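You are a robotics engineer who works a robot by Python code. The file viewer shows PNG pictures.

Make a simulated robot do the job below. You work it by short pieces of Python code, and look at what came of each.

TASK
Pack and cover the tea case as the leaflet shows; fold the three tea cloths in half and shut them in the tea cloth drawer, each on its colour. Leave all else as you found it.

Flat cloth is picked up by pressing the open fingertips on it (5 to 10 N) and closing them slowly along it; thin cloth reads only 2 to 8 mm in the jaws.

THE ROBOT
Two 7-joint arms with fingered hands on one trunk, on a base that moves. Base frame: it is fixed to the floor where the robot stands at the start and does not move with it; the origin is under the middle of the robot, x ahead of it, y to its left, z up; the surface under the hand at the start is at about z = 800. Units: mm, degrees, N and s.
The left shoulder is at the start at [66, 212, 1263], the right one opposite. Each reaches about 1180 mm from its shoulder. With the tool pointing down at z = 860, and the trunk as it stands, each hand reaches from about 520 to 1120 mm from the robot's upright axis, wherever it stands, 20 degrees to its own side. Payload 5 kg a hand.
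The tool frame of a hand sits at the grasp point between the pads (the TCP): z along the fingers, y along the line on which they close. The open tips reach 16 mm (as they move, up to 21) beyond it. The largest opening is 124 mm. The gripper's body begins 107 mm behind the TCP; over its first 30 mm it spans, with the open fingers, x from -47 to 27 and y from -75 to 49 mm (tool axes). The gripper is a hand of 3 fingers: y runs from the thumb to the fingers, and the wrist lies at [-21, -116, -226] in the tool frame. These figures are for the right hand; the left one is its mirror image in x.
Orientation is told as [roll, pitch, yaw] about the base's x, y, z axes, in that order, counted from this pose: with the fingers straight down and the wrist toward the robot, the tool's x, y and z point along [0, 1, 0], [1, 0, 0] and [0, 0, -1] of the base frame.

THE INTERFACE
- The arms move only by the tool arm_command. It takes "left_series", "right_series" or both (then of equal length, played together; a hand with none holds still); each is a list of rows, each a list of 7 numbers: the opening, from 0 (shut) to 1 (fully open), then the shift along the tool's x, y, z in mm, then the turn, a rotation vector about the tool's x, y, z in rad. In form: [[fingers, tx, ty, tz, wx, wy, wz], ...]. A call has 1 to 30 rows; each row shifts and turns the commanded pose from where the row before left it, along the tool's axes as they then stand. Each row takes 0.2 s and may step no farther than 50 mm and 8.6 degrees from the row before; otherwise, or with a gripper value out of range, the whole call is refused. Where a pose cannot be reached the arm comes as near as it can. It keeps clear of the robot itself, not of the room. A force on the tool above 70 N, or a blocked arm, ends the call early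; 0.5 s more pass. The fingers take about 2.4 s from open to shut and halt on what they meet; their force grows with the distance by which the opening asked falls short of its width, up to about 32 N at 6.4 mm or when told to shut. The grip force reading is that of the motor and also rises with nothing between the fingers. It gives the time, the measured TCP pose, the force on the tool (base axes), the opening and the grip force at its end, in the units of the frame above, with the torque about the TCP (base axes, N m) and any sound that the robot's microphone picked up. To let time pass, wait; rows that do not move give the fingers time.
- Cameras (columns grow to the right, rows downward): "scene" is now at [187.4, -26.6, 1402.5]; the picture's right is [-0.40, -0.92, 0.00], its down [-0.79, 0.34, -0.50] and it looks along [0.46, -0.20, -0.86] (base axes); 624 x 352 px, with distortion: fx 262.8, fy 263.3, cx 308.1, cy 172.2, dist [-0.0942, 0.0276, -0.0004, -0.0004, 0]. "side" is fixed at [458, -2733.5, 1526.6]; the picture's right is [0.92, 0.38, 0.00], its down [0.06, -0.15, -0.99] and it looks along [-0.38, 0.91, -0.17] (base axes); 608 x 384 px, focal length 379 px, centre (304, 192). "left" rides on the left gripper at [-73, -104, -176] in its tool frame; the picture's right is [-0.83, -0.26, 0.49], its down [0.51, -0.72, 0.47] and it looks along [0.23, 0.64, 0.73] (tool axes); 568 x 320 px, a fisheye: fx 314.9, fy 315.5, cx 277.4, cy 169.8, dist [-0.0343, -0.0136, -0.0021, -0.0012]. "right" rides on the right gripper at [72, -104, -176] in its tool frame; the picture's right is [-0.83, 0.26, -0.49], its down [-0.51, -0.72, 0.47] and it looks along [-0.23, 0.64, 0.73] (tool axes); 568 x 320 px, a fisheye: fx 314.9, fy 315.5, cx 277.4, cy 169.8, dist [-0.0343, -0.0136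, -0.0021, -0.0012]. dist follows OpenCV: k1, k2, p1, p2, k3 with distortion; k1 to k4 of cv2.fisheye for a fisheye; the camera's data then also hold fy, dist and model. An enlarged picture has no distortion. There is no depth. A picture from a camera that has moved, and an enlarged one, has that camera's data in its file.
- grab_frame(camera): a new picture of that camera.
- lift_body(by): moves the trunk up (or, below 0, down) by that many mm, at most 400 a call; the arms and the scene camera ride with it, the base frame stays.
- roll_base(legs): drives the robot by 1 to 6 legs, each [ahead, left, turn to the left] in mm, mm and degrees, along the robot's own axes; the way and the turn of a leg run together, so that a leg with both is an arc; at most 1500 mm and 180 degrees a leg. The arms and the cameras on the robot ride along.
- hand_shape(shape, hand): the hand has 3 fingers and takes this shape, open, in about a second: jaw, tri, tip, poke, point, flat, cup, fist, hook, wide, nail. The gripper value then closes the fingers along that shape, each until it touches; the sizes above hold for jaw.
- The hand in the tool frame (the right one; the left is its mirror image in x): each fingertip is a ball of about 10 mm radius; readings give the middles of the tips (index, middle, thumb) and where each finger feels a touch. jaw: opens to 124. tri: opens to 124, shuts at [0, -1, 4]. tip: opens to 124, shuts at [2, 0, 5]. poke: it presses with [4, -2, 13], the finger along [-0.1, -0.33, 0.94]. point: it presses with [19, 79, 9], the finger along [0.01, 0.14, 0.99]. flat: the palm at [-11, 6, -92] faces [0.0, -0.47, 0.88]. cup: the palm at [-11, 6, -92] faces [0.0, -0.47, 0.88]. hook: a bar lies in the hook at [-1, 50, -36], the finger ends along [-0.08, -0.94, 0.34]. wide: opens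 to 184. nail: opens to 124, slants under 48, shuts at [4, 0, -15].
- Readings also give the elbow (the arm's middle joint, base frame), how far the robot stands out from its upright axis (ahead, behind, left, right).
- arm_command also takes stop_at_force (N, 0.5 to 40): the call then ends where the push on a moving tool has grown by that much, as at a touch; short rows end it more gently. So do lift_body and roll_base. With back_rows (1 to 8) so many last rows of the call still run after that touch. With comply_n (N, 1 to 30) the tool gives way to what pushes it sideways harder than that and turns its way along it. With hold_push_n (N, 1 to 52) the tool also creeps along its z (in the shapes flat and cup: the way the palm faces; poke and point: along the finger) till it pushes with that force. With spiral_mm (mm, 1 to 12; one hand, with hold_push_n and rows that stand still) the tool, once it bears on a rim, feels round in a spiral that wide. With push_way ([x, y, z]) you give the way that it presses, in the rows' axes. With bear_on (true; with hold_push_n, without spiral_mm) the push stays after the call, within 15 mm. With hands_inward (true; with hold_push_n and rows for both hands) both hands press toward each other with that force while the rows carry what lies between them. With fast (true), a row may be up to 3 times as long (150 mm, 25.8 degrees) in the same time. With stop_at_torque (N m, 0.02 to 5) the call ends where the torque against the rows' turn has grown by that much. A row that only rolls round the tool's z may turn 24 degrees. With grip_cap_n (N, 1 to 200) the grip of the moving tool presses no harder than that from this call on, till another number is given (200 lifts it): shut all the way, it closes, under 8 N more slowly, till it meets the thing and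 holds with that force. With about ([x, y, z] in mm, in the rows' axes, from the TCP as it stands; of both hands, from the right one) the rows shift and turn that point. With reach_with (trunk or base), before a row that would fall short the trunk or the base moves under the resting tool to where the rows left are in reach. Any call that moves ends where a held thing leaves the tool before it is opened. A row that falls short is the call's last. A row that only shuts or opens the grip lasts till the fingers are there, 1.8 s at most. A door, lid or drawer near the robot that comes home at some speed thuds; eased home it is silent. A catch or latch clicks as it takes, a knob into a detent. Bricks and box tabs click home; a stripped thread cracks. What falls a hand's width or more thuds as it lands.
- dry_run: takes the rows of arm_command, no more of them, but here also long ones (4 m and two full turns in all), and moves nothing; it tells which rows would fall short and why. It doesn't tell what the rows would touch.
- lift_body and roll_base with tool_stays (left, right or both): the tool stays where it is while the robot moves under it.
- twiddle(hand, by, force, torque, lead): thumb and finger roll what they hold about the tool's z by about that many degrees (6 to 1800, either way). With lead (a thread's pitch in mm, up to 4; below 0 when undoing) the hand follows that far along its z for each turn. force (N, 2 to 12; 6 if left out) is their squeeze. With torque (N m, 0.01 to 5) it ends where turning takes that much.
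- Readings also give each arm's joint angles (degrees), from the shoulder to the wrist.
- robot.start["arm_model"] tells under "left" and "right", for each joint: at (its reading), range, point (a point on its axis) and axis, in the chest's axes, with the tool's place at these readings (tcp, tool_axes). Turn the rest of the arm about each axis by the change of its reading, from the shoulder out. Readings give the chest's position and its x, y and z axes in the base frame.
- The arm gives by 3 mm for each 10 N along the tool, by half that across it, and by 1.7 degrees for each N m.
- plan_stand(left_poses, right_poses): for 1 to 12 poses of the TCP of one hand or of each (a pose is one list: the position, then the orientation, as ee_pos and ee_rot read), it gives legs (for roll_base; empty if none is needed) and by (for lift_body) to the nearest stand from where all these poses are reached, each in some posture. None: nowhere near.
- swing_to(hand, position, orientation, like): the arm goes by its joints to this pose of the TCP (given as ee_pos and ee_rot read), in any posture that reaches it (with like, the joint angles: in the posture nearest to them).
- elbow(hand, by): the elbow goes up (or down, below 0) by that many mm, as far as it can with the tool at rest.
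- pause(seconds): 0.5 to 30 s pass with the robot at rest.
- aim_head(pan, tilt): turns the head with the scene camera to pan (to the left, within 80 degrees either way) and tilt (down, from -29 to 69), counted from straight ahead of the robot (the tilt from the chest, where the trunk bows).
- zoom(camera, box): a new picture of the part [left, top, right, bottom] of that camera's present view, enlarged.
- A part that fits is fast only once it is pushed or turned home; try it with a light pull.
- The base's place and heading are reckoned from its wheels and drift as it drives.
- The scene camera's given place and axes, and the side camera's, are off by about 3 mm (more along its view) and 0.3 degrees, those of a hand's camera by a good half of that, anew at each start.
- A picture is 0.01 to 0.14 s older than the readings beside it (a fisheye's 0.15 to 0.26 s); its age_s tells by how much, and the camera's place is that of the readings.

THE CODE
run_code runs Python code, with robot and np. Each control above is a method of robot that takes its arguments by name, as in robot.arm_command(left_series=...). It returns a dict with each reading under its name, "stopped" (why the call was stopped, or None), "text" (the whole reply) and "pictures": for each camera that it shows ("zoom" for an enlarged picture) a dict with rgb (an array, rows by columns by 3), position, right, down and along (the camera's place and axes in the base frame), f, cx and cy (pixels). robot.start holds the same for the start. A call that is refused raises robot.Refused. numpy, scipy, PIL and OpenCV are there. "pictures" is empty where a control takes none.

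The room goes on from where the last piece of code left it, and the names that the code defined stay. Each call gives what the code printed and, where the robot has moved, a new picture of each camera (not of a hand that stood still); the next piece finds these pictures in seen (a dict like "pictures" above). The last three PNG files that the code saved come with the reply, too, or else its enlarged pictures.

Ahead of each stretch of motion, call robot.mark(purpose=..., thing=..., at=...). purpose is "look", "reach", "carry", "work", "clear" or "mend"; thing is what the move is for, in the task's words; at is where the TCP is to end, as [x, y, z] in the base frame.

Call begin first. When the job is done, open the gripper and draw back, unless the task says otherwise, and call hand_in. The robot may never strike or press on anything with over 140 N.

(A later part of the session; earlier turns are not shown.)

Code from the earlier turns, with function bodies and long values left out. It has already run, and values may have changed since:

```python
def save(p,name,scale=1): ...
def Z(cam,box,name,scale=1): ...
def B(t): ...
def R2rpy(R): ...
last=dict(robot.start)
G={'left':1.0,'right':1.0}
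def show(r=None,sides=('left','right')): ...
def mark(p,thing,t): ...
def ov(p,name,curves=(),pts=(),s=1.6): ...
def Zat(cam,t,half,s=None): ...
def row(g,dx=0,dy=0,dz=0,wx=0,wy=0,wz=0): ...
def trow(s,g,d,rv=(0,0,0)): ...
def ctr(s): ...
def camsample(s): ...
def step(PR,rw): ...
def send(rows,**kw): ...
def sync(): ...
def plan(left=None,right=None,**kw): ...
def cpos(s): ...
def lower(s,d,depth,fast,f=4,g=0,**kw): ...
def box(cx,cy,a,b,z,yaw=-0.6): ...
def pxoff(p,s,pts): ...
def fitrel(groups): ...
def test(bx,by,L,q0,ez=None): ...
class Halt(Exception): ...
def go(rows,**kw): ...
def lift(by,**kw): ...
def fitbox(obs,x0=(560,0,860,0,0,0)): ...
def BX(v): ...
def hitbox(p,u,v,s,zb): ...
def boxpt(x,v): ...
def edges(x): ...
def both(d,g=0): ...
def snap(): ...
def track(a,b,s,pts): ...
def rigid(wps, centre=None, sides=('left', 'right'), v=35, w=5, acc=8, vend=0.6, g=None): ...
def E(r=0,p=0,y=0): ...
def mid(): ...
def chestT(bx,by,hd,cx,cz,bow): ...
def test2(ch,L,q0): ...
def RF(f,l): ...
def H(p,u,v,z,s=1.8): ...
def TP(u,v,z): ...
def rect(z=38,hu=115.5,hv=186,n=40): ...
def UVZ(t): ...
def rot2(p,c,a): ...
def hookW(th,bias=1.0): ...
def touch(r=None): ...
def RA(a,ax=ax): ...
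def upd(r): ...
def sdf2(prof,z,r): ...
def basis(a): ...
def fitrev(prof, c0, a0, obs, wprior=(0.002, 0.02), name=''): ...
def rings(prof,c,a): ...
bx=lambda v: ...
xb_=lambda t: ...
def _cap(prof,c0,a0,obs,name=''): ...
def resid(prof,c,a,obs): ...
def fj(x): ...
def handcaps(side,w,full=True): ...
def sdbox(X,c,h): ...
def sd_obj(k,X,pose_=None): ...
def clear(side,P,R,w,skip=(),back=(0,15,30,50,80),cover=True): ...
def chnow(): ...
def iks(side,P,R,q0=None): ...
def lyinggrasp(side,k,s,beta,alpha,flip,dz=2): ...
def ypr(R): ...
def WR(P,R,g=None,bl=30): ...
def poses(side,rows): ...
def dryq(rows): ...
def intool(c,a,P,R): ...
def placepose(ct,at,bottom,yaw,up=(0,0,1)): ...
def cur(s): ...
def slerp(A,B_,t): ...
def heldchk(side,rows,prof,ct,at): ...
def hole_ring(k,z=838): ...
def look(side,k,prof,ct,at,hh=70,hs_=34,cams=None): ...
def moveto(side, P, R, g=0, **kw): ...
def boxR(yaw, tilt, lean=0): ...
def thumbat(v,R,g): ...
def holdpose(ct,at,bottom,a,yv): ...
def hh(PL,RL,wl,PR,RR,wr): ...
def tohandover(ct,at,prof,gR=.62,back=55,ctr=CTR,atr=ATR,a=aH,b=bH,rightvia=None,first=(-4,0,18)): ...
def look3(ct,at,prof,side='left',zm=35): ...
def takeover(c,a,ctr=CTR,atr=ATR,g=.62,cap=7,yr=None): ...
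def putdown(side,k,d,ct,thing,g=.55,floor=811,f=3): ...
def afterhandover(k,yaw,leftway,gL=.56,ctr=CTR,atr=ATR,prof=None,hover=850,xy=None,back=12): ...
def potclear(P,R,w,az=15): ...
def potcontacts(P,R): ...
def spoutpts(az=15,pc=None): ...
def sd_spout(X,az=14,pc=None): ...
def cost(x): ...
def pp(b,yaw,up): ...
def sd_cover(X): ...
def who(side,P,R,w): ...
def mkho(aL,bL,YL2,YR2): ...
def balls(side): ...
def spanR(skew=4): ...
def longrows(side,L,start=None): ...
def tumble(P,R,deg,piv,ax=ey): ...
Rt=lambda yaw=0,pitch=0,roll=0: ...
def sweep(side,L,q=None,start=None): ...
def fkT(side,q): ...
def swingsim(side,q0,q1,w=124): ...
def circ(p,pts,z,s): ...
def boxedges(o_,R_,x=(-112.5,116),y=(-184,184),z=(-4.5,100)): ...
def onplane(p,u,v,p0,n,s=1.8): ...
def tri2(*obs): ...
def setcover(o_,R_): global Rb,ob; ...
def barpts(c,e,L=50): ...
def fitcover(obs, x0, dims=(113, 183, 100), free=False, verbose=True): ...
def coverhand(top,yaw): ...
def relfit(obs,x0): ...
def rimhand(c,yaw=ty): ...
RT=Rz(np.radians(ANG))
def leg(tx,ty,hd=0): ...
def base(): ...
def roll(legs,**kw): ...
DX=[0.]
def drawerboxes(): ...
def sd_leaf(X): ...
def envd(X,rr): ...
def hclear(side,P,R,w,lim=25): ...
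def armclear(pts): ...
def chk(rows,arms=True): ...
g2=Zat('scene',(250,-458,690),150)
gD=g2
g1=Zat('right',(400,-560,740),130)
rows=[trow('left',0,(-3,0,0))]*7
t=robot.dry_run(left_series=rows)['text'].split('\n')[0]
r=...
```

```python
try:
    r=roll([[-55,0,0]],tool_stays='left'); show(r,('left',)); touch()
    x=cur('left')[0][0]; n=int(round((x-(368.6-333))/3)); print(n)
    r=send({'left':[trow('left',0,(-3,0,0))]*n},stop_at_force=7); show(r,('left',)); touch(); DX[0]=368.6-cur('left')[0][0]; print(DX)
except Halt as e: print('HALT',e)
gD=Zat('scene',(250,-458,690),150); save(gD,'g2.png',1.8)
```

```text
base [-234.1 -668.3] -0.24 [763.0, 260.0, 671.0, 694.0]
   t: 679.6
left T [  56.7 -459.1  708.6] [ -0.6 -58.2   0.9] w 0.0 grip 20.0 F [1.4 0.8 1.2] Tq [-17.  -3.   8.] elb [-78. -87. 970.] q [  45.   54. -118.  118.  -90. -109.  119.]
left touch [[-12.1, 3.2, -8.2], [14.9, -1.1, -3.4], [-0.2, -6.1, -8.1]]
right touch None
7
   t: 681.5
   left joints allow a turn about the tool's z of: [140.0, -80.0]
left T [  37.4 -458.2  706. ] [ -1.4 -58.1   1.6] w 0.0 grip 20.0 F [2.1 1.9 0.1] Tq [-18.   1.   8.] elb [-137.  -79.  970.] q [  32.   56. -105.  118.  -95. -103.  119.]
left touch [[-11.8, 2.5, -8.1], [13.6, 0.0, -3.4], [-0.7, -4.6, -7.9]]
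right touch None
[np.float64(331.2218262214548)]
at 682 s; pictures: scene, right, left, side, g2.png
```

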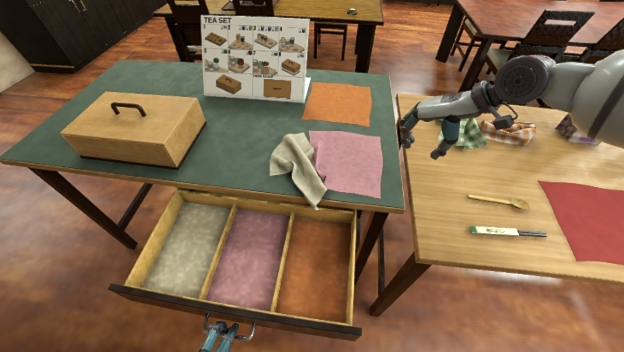

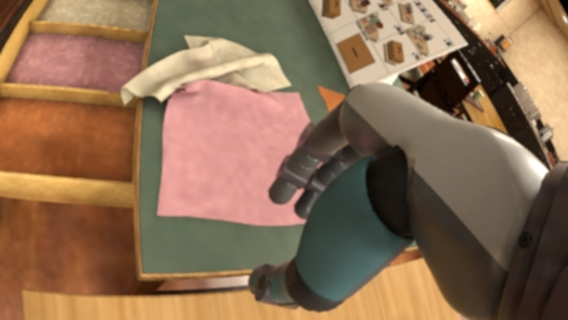

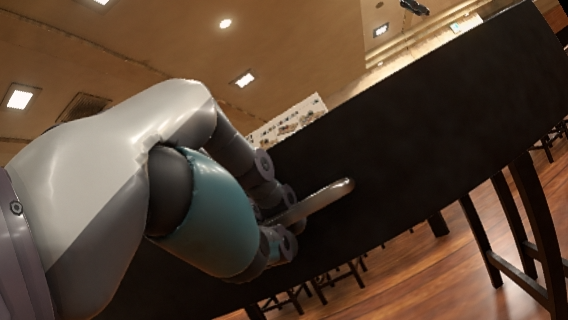

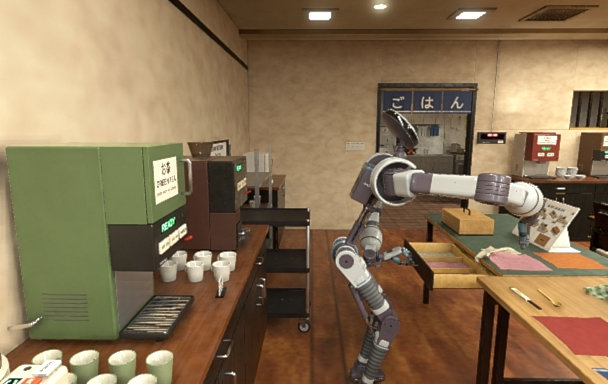

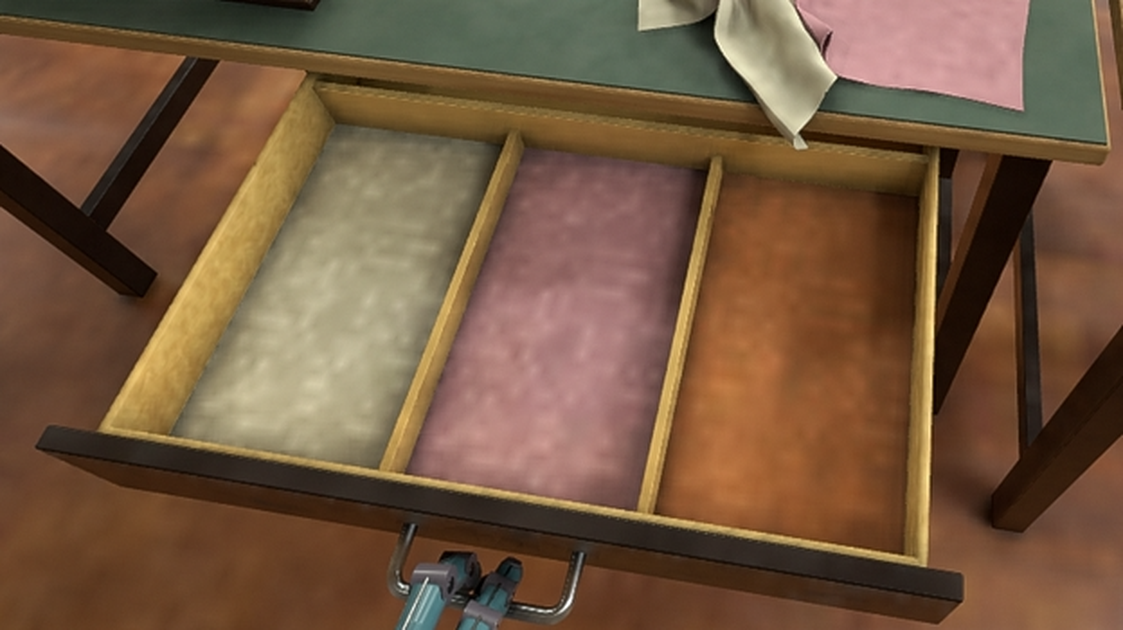

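```python
for z in (670,675): print('floor',z,[H(gD,u,v,z).round().tolist() for u,v in [(171,436),(336,124),(502,145),(527,150),(705,170),(723,174),(918,196),(903,555),(408,472),(655,515)]])
print('div',[H(gD,u,v,703).round().tolist() for u,v in [(512,130),(520,131),(380,469),(392,470),(713,156),(723,157),(638,510),(650,512)]])
print('walls',[H(gD,u,v,745).round().tolist() for u,v in [(98,430),(112,426),(314,84),(918,560),(927,162)]], 'table',H(gD,600,82,800),H(gD,1108,146,800))
gC=Z('scene',[255,70,415,215],'g2.png',1.8)
b_,_=base()
def standtest(bxy,PL_,PR_):
    sh=np.array([*(b_-bxy),0]); f=lambda P,R:[*B(np.array(P,float)+sh),*R2rpy(RT@R)]
    r=robot.plan_stand(left_poses=[[float(x) for x in f(*p)] for p in PL_],right_poses=[[float(x) for x in f(*p)] for p in PR_]); print(bxy,r['text'].replace('\n',' | ')[:300])
PL_=[((470,-505,815),Rt(-90)),((455,-275,815),Rt(-90)),((445,-686,815),Rt(-90)),((750,-655,815),Rt(-90)),((150,-300,690),Rt(-90)),((150,-620,690),Rt(-90)),((150,-200,800),Rt(-90)),((150,-700,800),Rt(-90))]
PR_=[((630,-535,815),Rt(17)),((660,-275,815),Rt(90)),((635,-686,815),Rt(90)),((940,-655,815),Rt(90)),((340,-300,690),Rt(90)),((340,-620,690),Rt(90)),((340,-200,800),Rt(90))]
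for bxy in [(-110,-600),(-60,-600)]: standtest(np.array(bxy),PL_,PR_); standtest(np.array(bxy),PL_[:3]+PL_[4:],PR_[:3]+PR_[4:])
```

```text
floor 670 [[107.0, -170.0, 670.0], [397.0, -170.0, 670.0], [395.0, -338.0, 670.0], [393.0, -364.0, 670.0], [395.0, -536.0, 670.0], [393.0, -554.0, 670.0], [394.0, -736.0, 670.0], [103.0, -735.0, 670.0], [107.0, -361.0, 670.0], [104.0, -553.0, 670.0]]
floor 675 [[106.0, -173.0, 675.0], [394.0, -173.0, 675.0], [393.0, -340.0, 675.0], [390.0, -366.0, 675.0], [392.0, -537.0, 675.0], [390.0, -555.0, 675.0], [392.0, -735.0, 675.0], [102.0, -734.0, 675.0], [106.0, -363.0, 675.0], [103.0, -553.0, 675.0]]
div [[394.0, -356.0, 703.0], [393.0, -364.0, 703.0], [100.0, -354.0, 703.0], [101.0, -362.0, 703.0], [391.0, -546.0, 703.0], [391.0, -556.0, 703.0], [99.0, -545.0, 703.0], [99.0, -553.0, 703.0]]
walls [[90.0, -166.0, 745.0], [93.0, -174.0, 745.0], [392.0, -180.0, 745.0], [88.0, -737.0, 745.0], [385.0, -735.0, 745.0]] table [ 391.6 -455.1  800. ] [ 385.2 -870.1  800. ]
[-110 -600] legs: [[150.0, 75.0, 0.0], [0.0, 0.0, 30.0]] | by: 0.0
[-110 -600] legs: [[75.0, 75.0, 0.0]] | by: 0.0
[ -60 -600] legs: [[150.0, -75.0, 0.0], [0.0, 0.0, 30.0]] | by: 100.0
[ -60 -600] legs: [[0.0, 75.0, 0.0], [0.0, 0.0, 15.0]] | by: 0.0
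at 682 s; pictures: scene, side, g2.png
```

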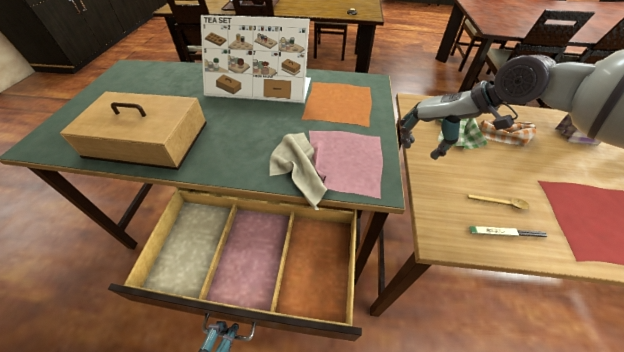

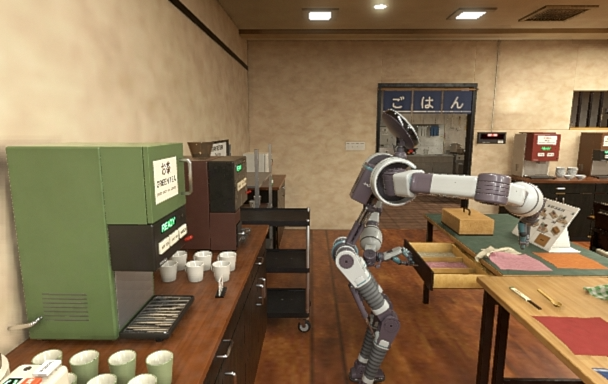

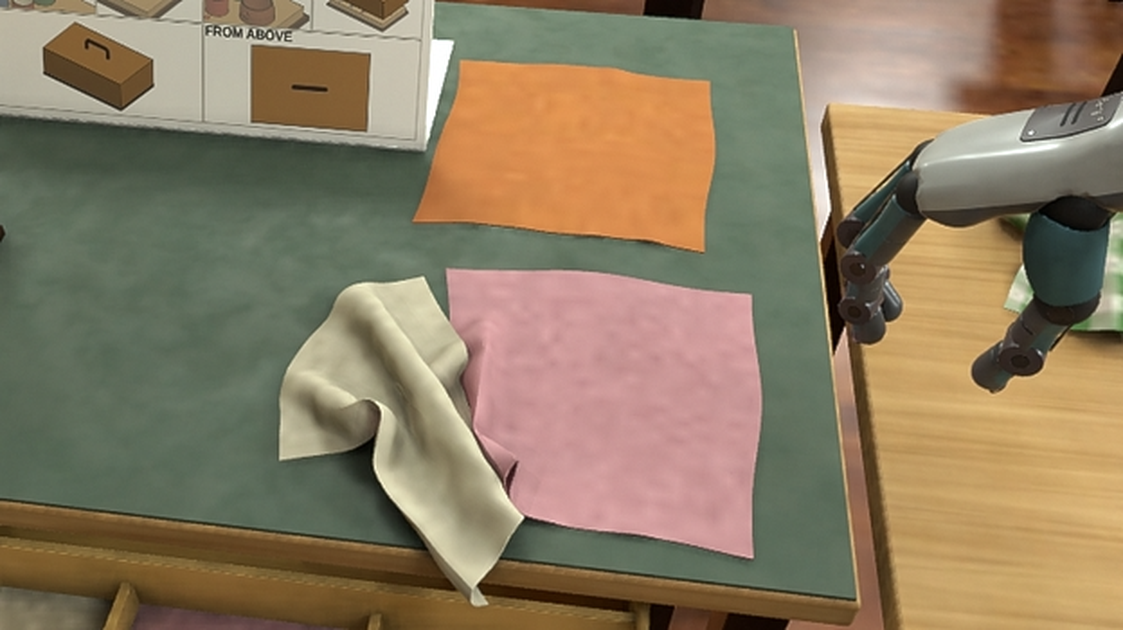

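```python
show(); touch(); print(base(),DX)
for n,(u,v) in dict(oFL=(461,60),oFm=(590,67),oFR=(710,81),oRm=(716,155),oNR=(704,251),oNm=(560,233),oNL=(413,220),oLm=(444,135),pFL=(447,268),pFm=(590,271),pFR=(752,295),pRm=(762,410),pNR=(753,558),pNm=(630,531),A=(279,460),Bc=(423,276),lfR=(426,150),lfb=(454,41)).items(): print(n,H(gC,u,v,802))
def reachat(bxy,side,P,R,q0=None,hd=0):
    b_,_=base(); Q=E(0,0,-hd); P2=np.array([*b_,0])+Q@(np.array(P,float)-[*bxy,0])
    q0=q0 or ([90,30,-70,90,90,-60,-30] if side=='left' else [100,50,-90,90,100,-50,-30])
    q,e,pts=iks(side,P2,Q@R,q0); return round(e),round(np.linalg.norm(pts[5]-pts[1])),q.round().astype(int).tolist()
for bxy in [(-110,-600),(-60,-560)]:
    print(bxy)
    for P,R in PL_: print('  L',P,*reachat(bxy,'left',P,R))
    for P,R in PR_: print('  R',P,*reachat(bxy,'right',P,R))
```

```text
left T [  37.4 -458.2  706. ] [ -1.4 -58.1   1.6] w 0.0 grip 20.0 F [2.1 1.9 0.1] Tq [-18.   1.   8.] elb [-137.  -79.  970.] q [  32.   56. -105.  118.  -95. -103.  119.]
right T [ 464.  -878.9  958.6] [ 0.3  0.3 60.1] w 49.0 grip 0.0 F [-0.1  0.2  0.2] Tq [-1. -0.  2.] elb [  108. -1272.  1299.] q [ 124.   59. -112.  106.  104.  -40.  -21.]
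left touch [[-11.8, 2.5, -8.1], [13.6, 0.0, -3.4], [-0.7, -4.6, -7.9]]
right touch None
(array([-233.8, -668.3]), -0.24) [np.float64(331.2218262214548)]
oFL [ 983.8 -537.4  802. ]
oFm [ 988.5 -667.2  802. ]
oFR [ 979.3 -786.   802. ]
oRm [ 856.6 -789.3  802. ]
oNR [ 719.  -776.6  802. ]
oNm [ 726.1 -655.   802. ]
oNL [ 726.3 -528.   802. ]
oLm [ 853.7 -537.7  802. ]
pFL [ 668.4 -565.4  802. ]
pFm [ 680.7 -682.9  802. ]
pFR [ 669.3 -814.3  802. ]
pRm [ 543.7 -816.5  802. ]
pNR [ 409.5 -804.5  802. ]
pNm [ 420.5 -723.2  802. ]
A [ 448.9 -474.5  802. ]
Bc [ 655.9 -547.1  802. ]
lfR [ 828.1 -524.4  802. ]
lfb [1018.5 -525.7  802. ]
(-110, -600)
  L (470, -505, 815) 0 579 [79, 52, -74, 111, 88, -56, -40]
  L (455, -275, 815) 0 609 [74, 72, -69, 106, 108, -59, -69]
  L (445, -686, 815) 0 585 [81, 33, -78, 110, 73, -57, -20]
  L (750, -655, 815) 0 857 [91, 14, -69, 52, 95, -67, -62]
  L (150, -300, 690) 0 457 [62, 87, -96, 130, 88, -24, -67]
  L (150, -620, 690) 0 426 [48, 46, -80, 134, 34, -55, -8]
  L (150, -200, 800) 0 442 [81, 106, -102, 132, 113, -40, -91]
  L (150, -700, 800) 0 376 [57, 33, -81, 141, 36, -71, 5]
  R (630, -535, 815) 0 651 [84, 26, -78, 99, 32, -70, 58]
  R (660, -275, 815) 0 868 [97, -6, -89, 49, 101, -52, -45]
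  R (635, -686, 815) 0 735 [95, 39, -87, 83, 107, -55, -57]
  R (940, -655, 815) 96 923 [101, 1, -78, 9, 115, -61, -94]
  R (340, -300, 690) 0 665 [78, 9, -94, 97, 52, -48, 0]
  R (340, -620, 690) 0 540 [80, 47, -96, 117, 65, -39, -20]
  R (340, -200, 800) 0 683 [88, -2, -94, 94, 58, -52, 8]
(-60, -560)
  L (470, -505, 815) 0 535 [78, 51, -76, 118, 81, -55, -30]
  L (455, -275, 815) 0 553 [75, 74, -73, 115, 104, -53, -63]
  L (445, -686, 815) 0 557 [79, 30, -78, 115, 65, -59, -11]
  L (750, -655, 815) 0 819 [89, 16, -72, 64, 92, -63, -53]
  L (150, -300, 690) 0 419 [58, 86, -99, 135, 65, -21, -47]
  L (150, -620, 690) 0 416 [43, 41, -82, 136, 25, -60, -4]
  L (150, -200, 800) 0 392 [77, 107, -104, 139, 105, -34, -86]
  L (150, -700, 800) 0 374 [54, 26, -85, 141, 28, -77, 10]
  R (630, -535, 815) 0 594 [80, 32, -76, 109, 30, -73, 59]
  R (660, -275, 815) 0 807 [98, 4, -92, 67, 96, -48, -35]
  R (635, -686, 815) 0 688 [94, 46, -88, 93, 106, -53, -56]
  R (940, -655, 815) 51 923 [101, 4, -80, 9, 116, -69, -95]
  R (340, -300, 690) 0 612 [73, 15, -93, 106, 45, -52, 3]
  R (340, -620, 690) 0 499 [76, 54, -96, 124, 61, -38, -20]
  R (340, -200, 800) 0 625 [84, 2, -93, 104, 51, -58, 13]
at 682 s; pictures: none, as the robot has not moved
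```

```python
def drawerboxes():
    x=400-DX[0]; xm=x+176
    return {'dface':((x+8,-453,712),(9,313,49)),'dfront':((x+22,-453,706),(5,289,40)),'dL':((xm,-169,706),(165,4.5,40)),'dR':((xm,-739,706),(165,4.5,40)),'dback':((x+329,-453,704),(4.5,289,38)),
            'div1':((xm,-359,687),(150,4.5,16)),'div2':((xm,-550,687),(150,4.5,16)),'dfloor':((xm,-453,667),(160,289,5))}
sync(); G['left']=.3; G['right']=.4; P0,R0c=cur('left')
Lw=[WR(P0-R0c[:,2]*32,R0c,.3,10),WR((8,-445,790),Rt(-15,-55),.36,30),WR((130,-385,840),Rt(-48,-42),.38,50),WR((335,-530,895),Rt(-88,-3),.38)]
rows=plan(left=Lw,w=6.5); chk(rows); dryq(rows)
```

```text
left 20 rows; nearest {'dface': (12.4, 1), 'ikerr': (-50.1, 20)} q [-28. 147.  16. 125. -95.  -7. 172.] elb [ 179. -205. 1483.]
arm to arm 252 row 20
{'left': 20} ['left hand would fall short: row 16, 17, 18, 19 (row 16: joint 2, 7 at its end (1 is at the shoulder); short by 19.0 mm and 4.0 degrees; another posture of the arm reaches the last pose; with reach_with the robot looks for a place from which the rows are in reach)']
at 682 s; pictures: scene, side
```

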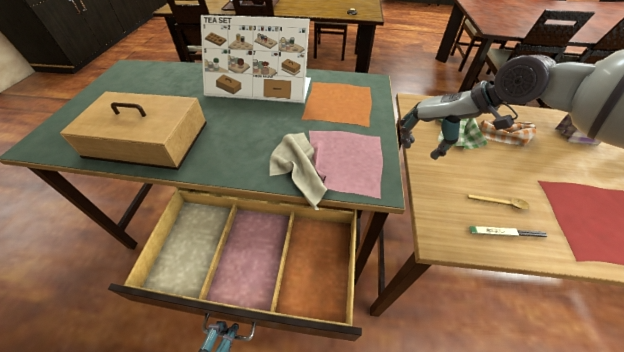

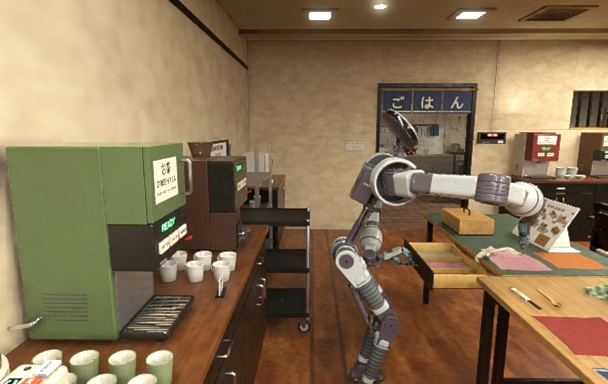

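```python
Lw=[WR(P0-R0c[:,2]*32,R0c,.3,10),WR((10,-430,795),Rt(0,-58),.36,30),WR((160,-345,815),Rt(0,-45),.38,50),WR((290,-375,835),Rt(-15,-15),.38,50),WR((335,-530,895),Rt(-88,-3),.38)]
rows=plan(left=Lw,w=7); chk(rows); dryq(rows)
q=last['left_joint angles']
for i,(P,R,g) in enumerate(poses('left',rows['left'])):
    q,e,pts=iks('left',P,R,q)
    if i%3==0: print(i+1,P.round(),q.round(),round(e,1),pts[3].round())
```

```text
left 25 rows; nearest {'dface': (8.6, 6), 'dfront': (23.7, 6)} q [ 98.  61. -88. 117. 102. -49. -42.] elb [  86.  -55. 1187.]
arm to arm 252 row 25
{'left': 25} ['every row is in reach']
1 [  26. -458.  713.] [  31.   57. -106.  118.  -96. -104.  119.] 0.0 [-142.  -75.  973.]
4 [  31. -418.  797.] [  33.   68. -107.  131.  -97. -101.  116.] 0.0 [-146.  -25. 1055.]
7 [ 138. -360.  812.] [  43.   80. -100.  137.  -77.  -84.  123.] 0.0 [-134.   10. 1154.]
10 [ 224. -360.  825.] [ 56.  87. -90. 140. -45. -55. 112.] 0.0 [-134.   20. 1213.]
13 [ 286. -389.  840.] [ 71.  84. -84. 137.   3. -39.  75.] 0.0 [-100.   16. 1208.]
16 [ 305. -426.  855.] [ 82.  81. -88. 132.  36. -28.  37.] 0.0 [ -69.   10. 1205.]
19 [ 317. -469.  871.] [ 93.  74. -92. 127.  73. -31.  -6.] 0.0 [ -12.   -6. 1201.]
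22 [ 329. -511.  888.] [ 96.  66. -89. 121.  96. -42. -34.] 0.0 [  53.  -36. 1191.]
25 [ 335. -530.  895.] [ 98.  61. -88. 117. 102. -49. -42.] 0.0 [  86.  -55. 1187.]
at 682 s; pictures: scene, side
```

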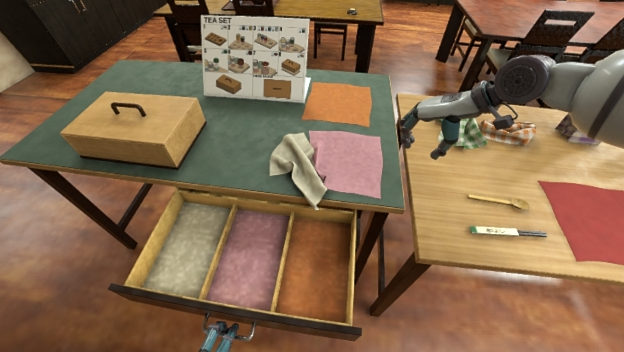

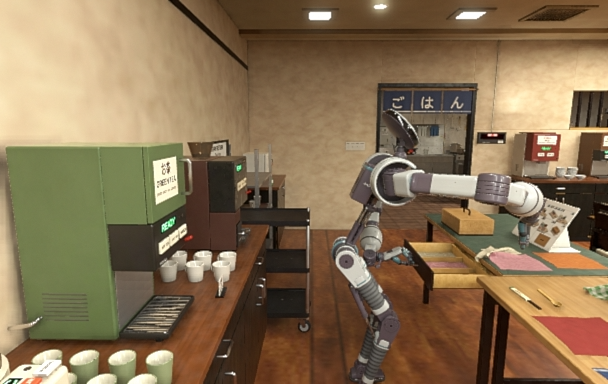

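```python
mark('clear','tea cloth drawer',(10,-430,805))
r=send({'left':[row(.3)]}); touch(); print(last['left_width'])
assert not last.get('left_touch') and last['left_width']>30
sync(); G['left']=.3; P0,R0c=cur('left')
Lw=[WR(P0-R0c[:,2]*32,R0c,.3,10),WR((10,-425,810),Rt(0,-58),.36,25),WR((160,-340,826),Rt(0,-46),.38,50),WR((290,-375,838),Rt(-15,-15),.38,50),WR((335,-530,895),Rt(-88,-3),.38)]
rows=plan(left=Lw,w=7); chk(rows); t=robot.dry_run(left_series=rows['left'][:30])['text'].split('\n')[0]; print(t); assert 'every' in t
try:
    r=go({'left':rows['left'][:3]}); touch(); assert not last.get('left_touch')
    mark('mend','cream tea cloth',(470,-505,815))
    r=go({'left':rows['left'][3:]}); show(r); touch()
except Halt as e: print('HALT',e)
```

```text
left touch [[-12.6, 27.8, 15.9], [16.3, 50.4, 1.4], None]
right touch None
37.5
Traceback (most recent call last):
  File "code287", line 3, in <module>
    assert not last.get('left_touch') and last['left_width']>30
           ^^^^^^^^^^^^^^^^^^^^^^^^^^^^^^^^^^^^^^^^^^^^^^^^^^^^
AssertionError
at 683 s; pictures: scene, left, side
```

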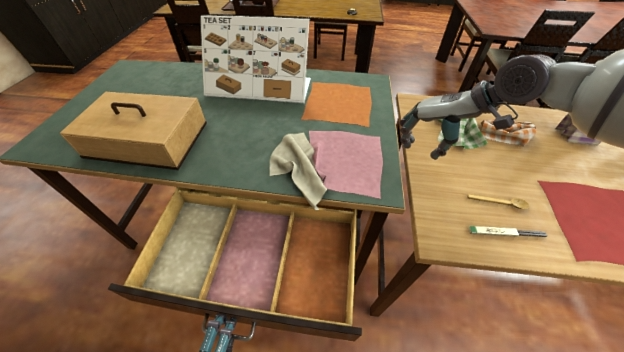

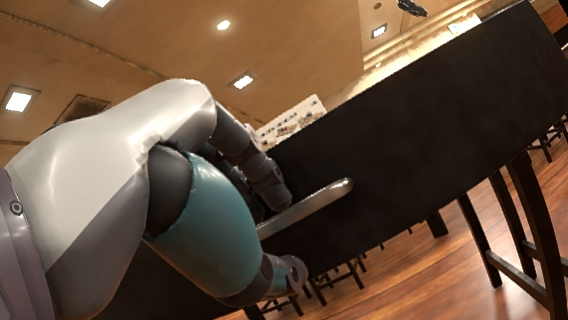

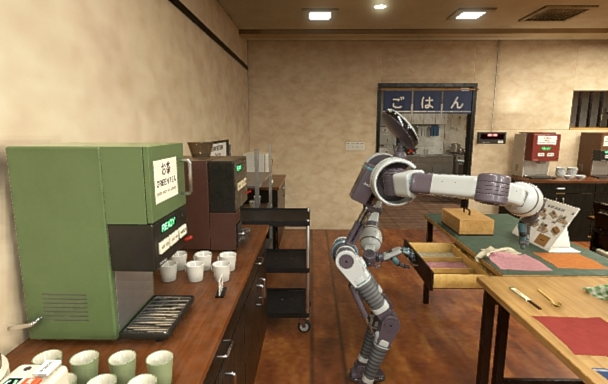

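```python
sync(); G['left']=.3; P0,R0c=cur('left')
Lw=[WR(P0-R0c[:,2]*32,R0c,.3,10),WR((10,-425,810),Rt(0,-58),.36,25),WR((160,-340,826),Rt(0,-46),.38,50),WR((290,-375,838),Rt(-15,-15),.38,50),WR((335,-530,895),Rt(-88,-3),.38)]
rows=plan(left=Lw,w=7); chk(rows); t=robot.dry_run(left_series=rows['left'][:30])['text'].split('\n')[0]; print(t); assert 'every' in t
try:
    r=go({'left':rows['left'][:3]}); touch(); assert not last.get('left_touch')
    mark('mend','cream tea cloth',(470,-505,815))
    r=go({'left':rows['left'][3:]}); show(r); touch()
except Halt as e: print('HALT',e)
```

```text
left 25 rows; nearest {'dface': (13.5, 1)} q [ 97.  61. -87. 117. 102. -49. -42.] elb [  85.  -55. 1184.]
arm to arm 252 row 25
every row is in reach
left touch None
right touch None
   t: 690.1
   left joints allow a turn about the tool's z of: [160.0, -170.0]
left T [ 334.4 -527.8  893.3] [ -0.2  -2.9 -87.9] w 46.5 grip 0.2 F [-0.7  0.9  0.5] Tq [-3. -3.  1.] elb [  81.  -53. 1173.] q [ 94.  61. -84. 117. 101. -51. -42.]
right T [ 464.4 -878.8  959.6] [ 0.3  0.3 60.1] w 49.0 grip 0.1 F [-0.2 -0.6  0.5] Tq [-2. -0.  0.] elb [  107. -1272.  1296.] q [ 125.   59. -112.  106.  104.  -40.  -21.]
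left touch None
right touch None
at 690 s; pictures: scene, left, side
```

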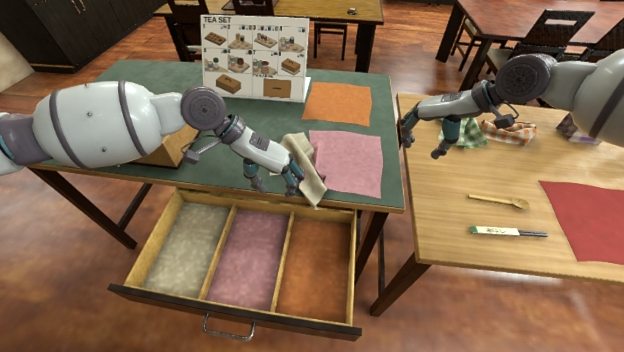

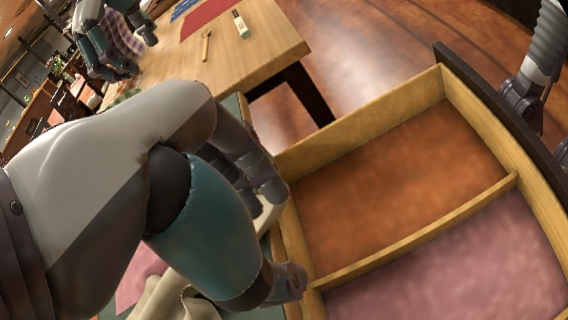

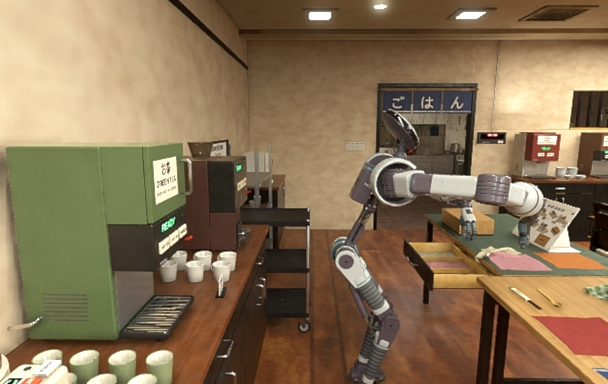

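```python
assert not last.get('left_touch') and not last.get('right_touch')
try:
    r=roll([leg(-100,-590,0)])
    r=upd(robot.aim_head(pan=0,tilt=56))
except Halt as e: print('HALT',e)
show()
gC=Zat('scene',(530,-590,810),90); save(gC,'g2.png',1.8)
g1=Zat('right',(580,-570,810),120); save(g1,'g1.png',1.6)
g3=Zat('left',(470,-500,805),120); save(g3,'g3.png',1.6)
```

```text
base [ -95.6 -589.3] -0.04 [763.0, 260.0, 696.0, 695.0]
left T [ 470.5 -448.8  892.2] [ -0.1  -3.  -87.5] w 46.5 grip 0.1 F [-0.4  0.1  0.3] Tq [-0. -1.  3.] elb [ 213.   22. 1171.] q [ 94.  61. -84. 117. 101. -51. -42.]
right T [ 599.7 -799.1  959.8] [ 0.4  0.2 60.3] w 48.9 grip 0.0 F [-0.2 -1.1  0.4] Tq [ 3. -3.  0.] elb [  241. -1194.  1290.] q [ 125.   59. -112.  106.  104.  -40.  -21.]
at 693 s; pictures: scene, right, left, side, g2.png, g1.png, g3.png
```

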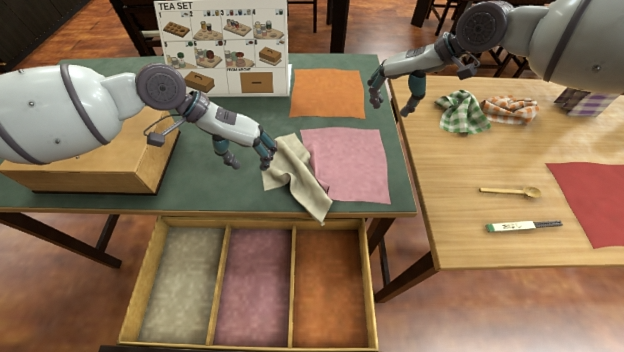

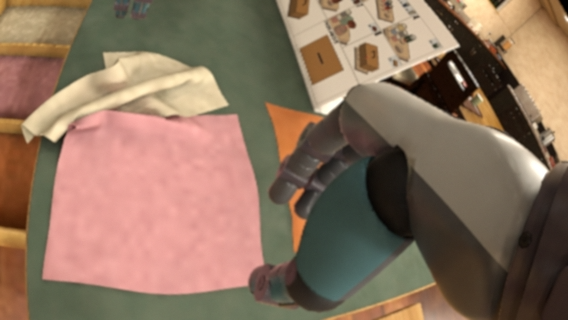

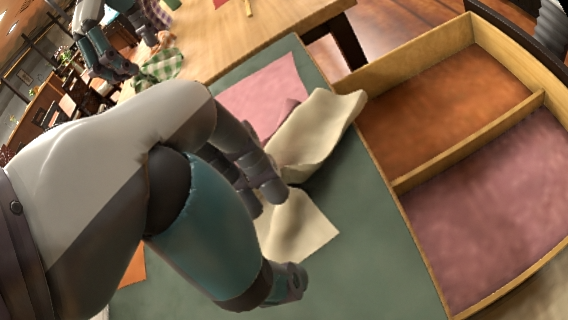

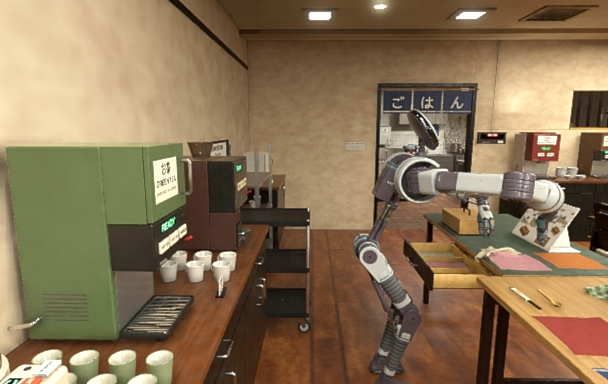

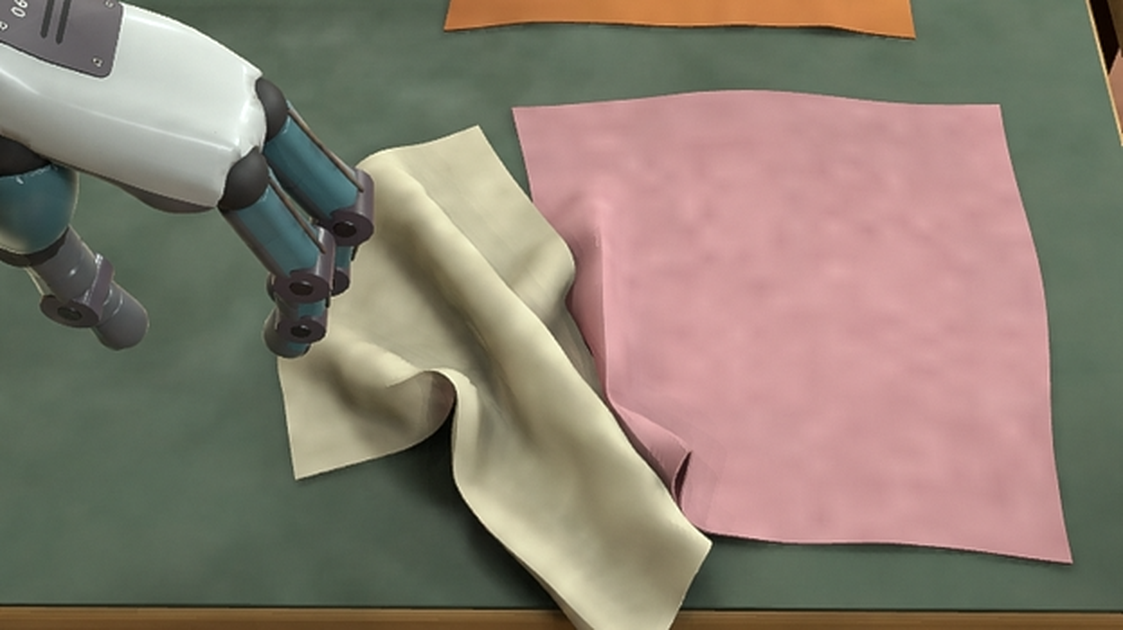

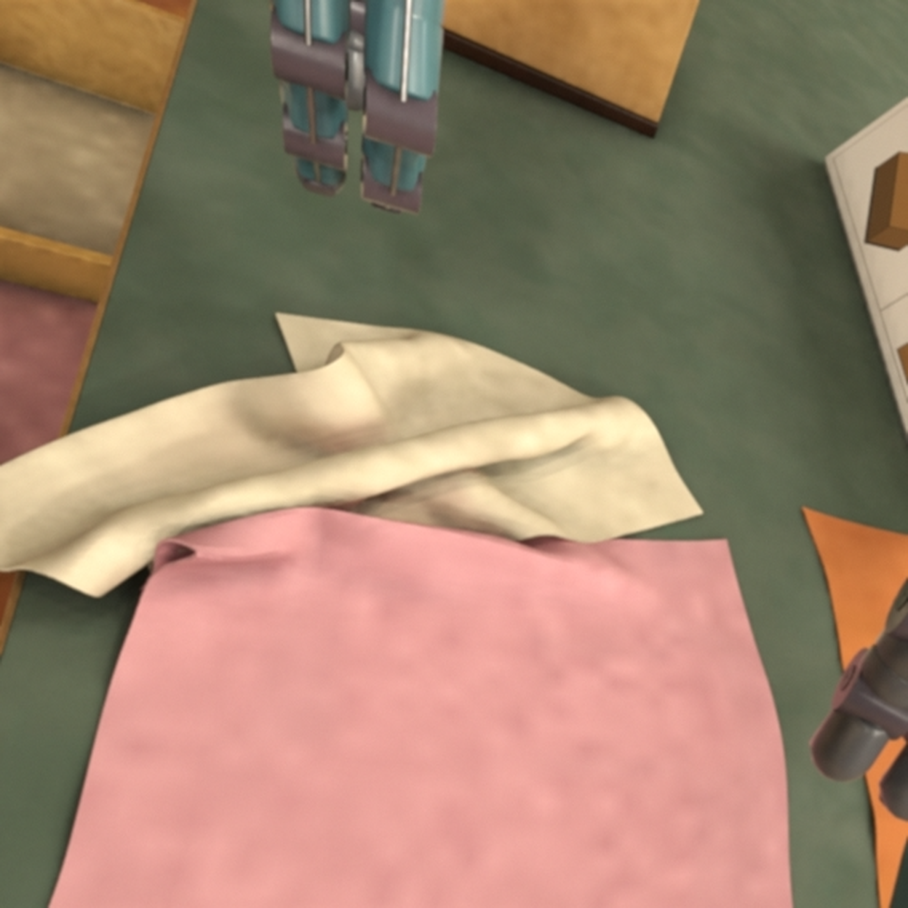

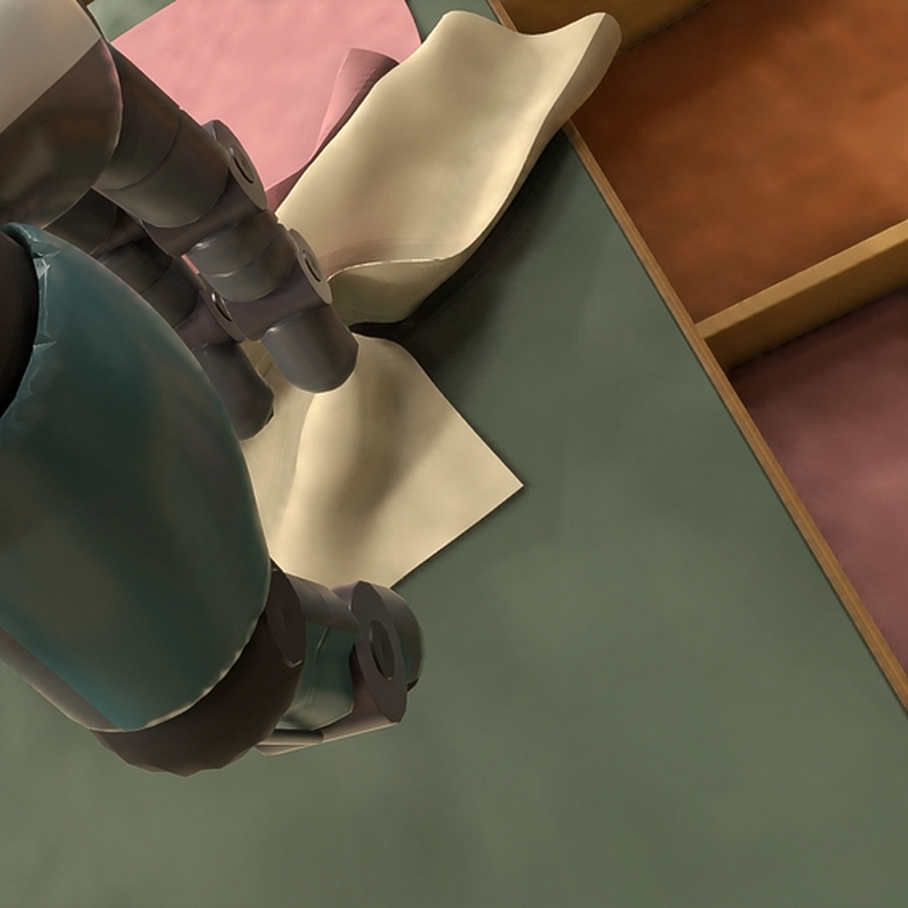

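```python
for n,(u,v) in dict(A=(296,479),Al=(281,370),An=(400,451),Bc=(479,126),Bl=(420,144),Bf=(535,205),e1=(0,605),e2=(1120,611),pFL=(512,108),pFR=(1000,104),pNR=(1072,563),oNL=(444,30),oNR=(915,39)).items(): print(n,H(gC,u,v,801.5))
print('right cam',H(g1,275,313,801.5,1.6),H(g1,703,514,801.5,1.6),H(g1,727,540,801.5,1.6),'case',H(g1,655,136,800,1.6)); print('left cam',H(g3,523,486,801.5,1.6),H(g3,400,580,801.5,1.6),H(g3,420,365,801.5,1.6))
print(tri2((gC,296,479,1.8),(g1,275,313,1.6),(g3,523,486,1.6)),tri2((gC,479,126,1.8),(g1,703,514,1.6)))
print('humps',tri2((gC,445,370,1.8),(g1,345,344,1.6)),tri2((gC,378,155,1.8),(g1,622,398,1.6)))
```

```text
A [ 448.4 -473.9  801.5]
Al [ 505.4 -461.7  801.5]
An [ 462.7 -518.2  801.5]
Bc [ 654.4 -546.9  801.5]
Bl [ 642.2 -517.7  801.5]
Bf [ 602.7 -575.9  801.5]
e1 [ 388.2 -357.3  801.5]
e2 [ 386.5 -819.7  801.5]
pFL [ 666.8 -563.4  801.5]
pFR [ 670.2 -812.9  801.5]
pNR [ 408.5 -803.8  801.5]
oNL [ 722.7 -526.2  801.5]
oNR [ 716.6 -775.   801.5]
right cam [ 448.8 -473.   801.5] [ 656.6 -544.9  801.5] [ 669.1 -560.5  801.5] case [ 663.2 -174.1  800. ]
left cam [ 445.3 -477.6  801.5] [ 489.5 -467.1  801.5] [ 462.6 -532.9  801.5]
(array([ 446.9, -475.4,  803.9]), np.float64(2.358803832985972)) (array([ 655.1, -546.6,  802.2]), np.float64(1.072821779014991))
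humps (array([ 476.9, -538.6,  849.6]), np.float64(3.4524634527743436)) (array([ 605.5, -502.6,  832.3]), np.float64(1.6650502772024913))
at 693 s; pictures: none, as the robot has not moved
```

```python
PA=np.array([478,-503,821.]); RA=Rt(-75,1.2); PB=np.array([611,-540,821.]); RB=Rt(42,1.2); gp=.29
sync(); G['left']=.38; G['right']=.4
rows=plan(left=[WR(PA+[0,4,45],RA,gp,20),WR(PA,RA,gp)],right=[WR(PB+[8,-12,70],RB,gp,40),WR(PB,RB,gp)],v=32); chk(rows); dryq(rows)
def tipmarks(side,P,R,w):
    t=w/2+10.5; sx=-1 if side=='left' else 1; out=[]
    for x,y in ((8.5*sx,t),(-16*sx,t),(0,-t)):
        c=P+R@[x,y,0]; out+=[B([c[0]+6*np.cos(u),c[1]+6*np.sin(u),P[2]-19]) for u in np.linspace(0,6.28,14)]
    return np.array(out)
ov(gC,'g2.png',[tipmarks('left',PA,RA,36),tipmarks('right',PB,RB,36)],s=1.8)
```

```text
left 13 rows; nearest {'table': (5.4, 13)} q [ 92.  54. -89. 117.  78. -45. -15.] elb [ 253.  -14. 1138.]
right 13 rows; nearest {'table': (5.4, 13)} q [ 111.   30. -111.  102.   53.  -40.   50.] elb [  397. -1012.  1219.]
arm to arm 20 row 13
{'left': 13, 'right': 13} ['every row is in reach']
at 693 s; pictures: scene, side, g2.png
```

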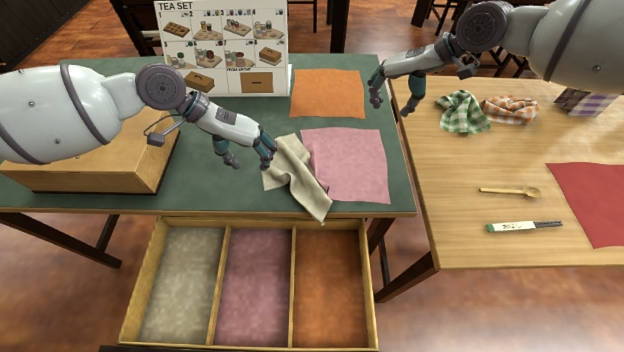

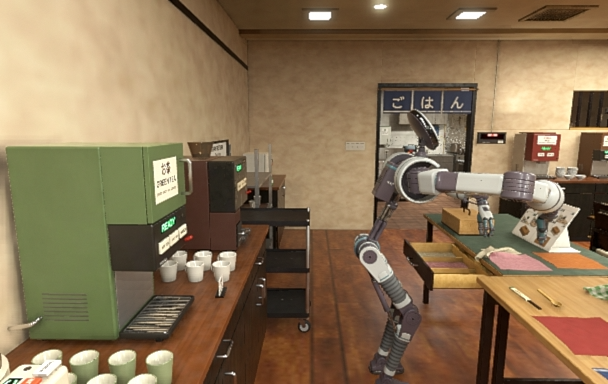

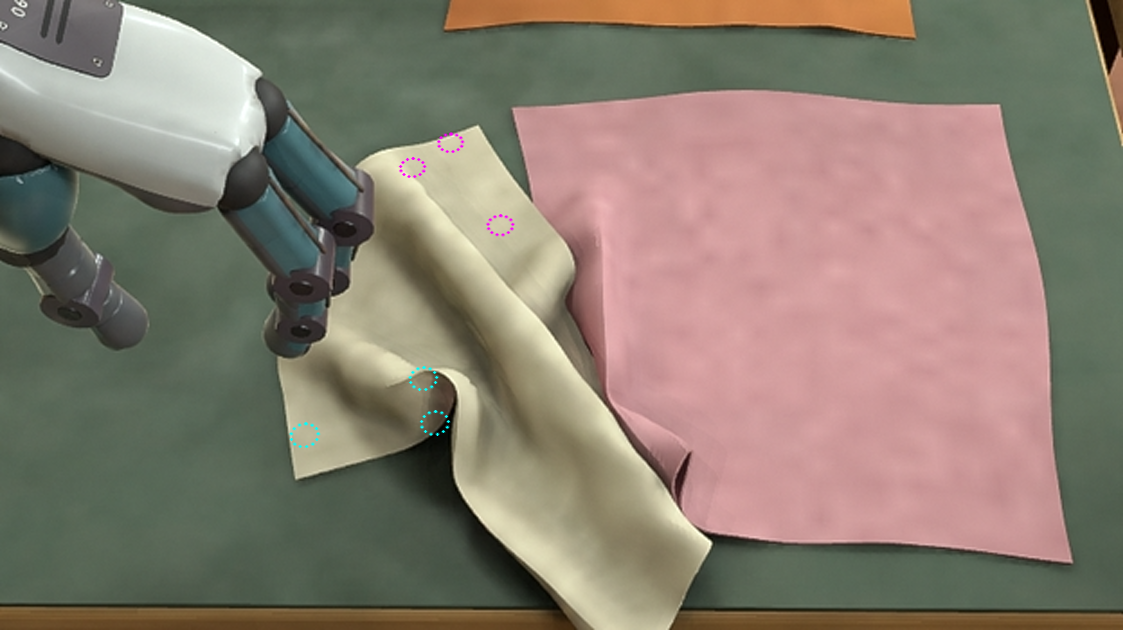

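```python
PA=np.array([476,-500.5,821.]); PB=np.array([609,-543,821.]); RB=Rt(40,1.2); gA_=.25
rows=plan(left=[WR(PA-RA[:,1]*34+[0,0,30],RA,gA_,15),WR(PA-RA[:,1]*24+[0,0,3],RA,gA_,10),WR(PA,RA,gA_)],right=[WR(PB+[8,-12,70],RB,gp,40),WR(PB,RB,gp)],v=30); chk(rows); dryq(rows)
mark('mend','cream tea cloth',PA-[0,0,5])
try:
    r=go(rows); show(r); touch()
except Halt as e: print('HALT',e)
g2=Zat('scene',(540,-530,810),60); save(g2,'g2.png',1.8)
g1=Zat('right',PB-[0,0,15],85); save(g1,'g1.png',1.6)
g3=Zat('left',PA-[0,0,15],85); save(g3,'g3.png',1.6)
```

```text
left 13 rows; nearest {'table': (5.5, 13)} q [ 91.  54. -89. 117.  78. -45. -15.] elb [ 250.  -12. 1138.]
right 13 rows; nearest {'table': (5.4, 13)} q [ 111.   30. -111.  103.   51.  -42.   53.] elb [  396. -1015.  1217.]
arm to arm 21 row 13
{'left': 13, 'right': 13} ['every row is in reach']
   t: 696.3
   left joints allow a turn about the tool's z of: [110.0, -140.0]
   right joints allow a turn about the tool's z of: [140.0, -20.0]
left T [ 476.3 -499.8  820.6] [  0.    1.2 -75. ] w 32.1 grip 0.1 F [0.4 1.4 0. ] Tq [-3. -3.  1.] elb [ 250.  -12. 1139.] q [ 91.  54. -89. 117.  78. -45. -15.]
right T [ 610.7 -544.9  820.1] [ 0.1  1.2 40.2] w 37.1 grip 0.1 F [ 0.  -0.2  0.8] Tq [ 1. -0. -3.] elb [  397. -1013.  1225.] q [ 112.   30. -113.  102.   51.  -40.   54.]
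left touch None
right touch None
at 696 s; pictures: scene, right, left, side, g2.png, g1.png, g3.png
```

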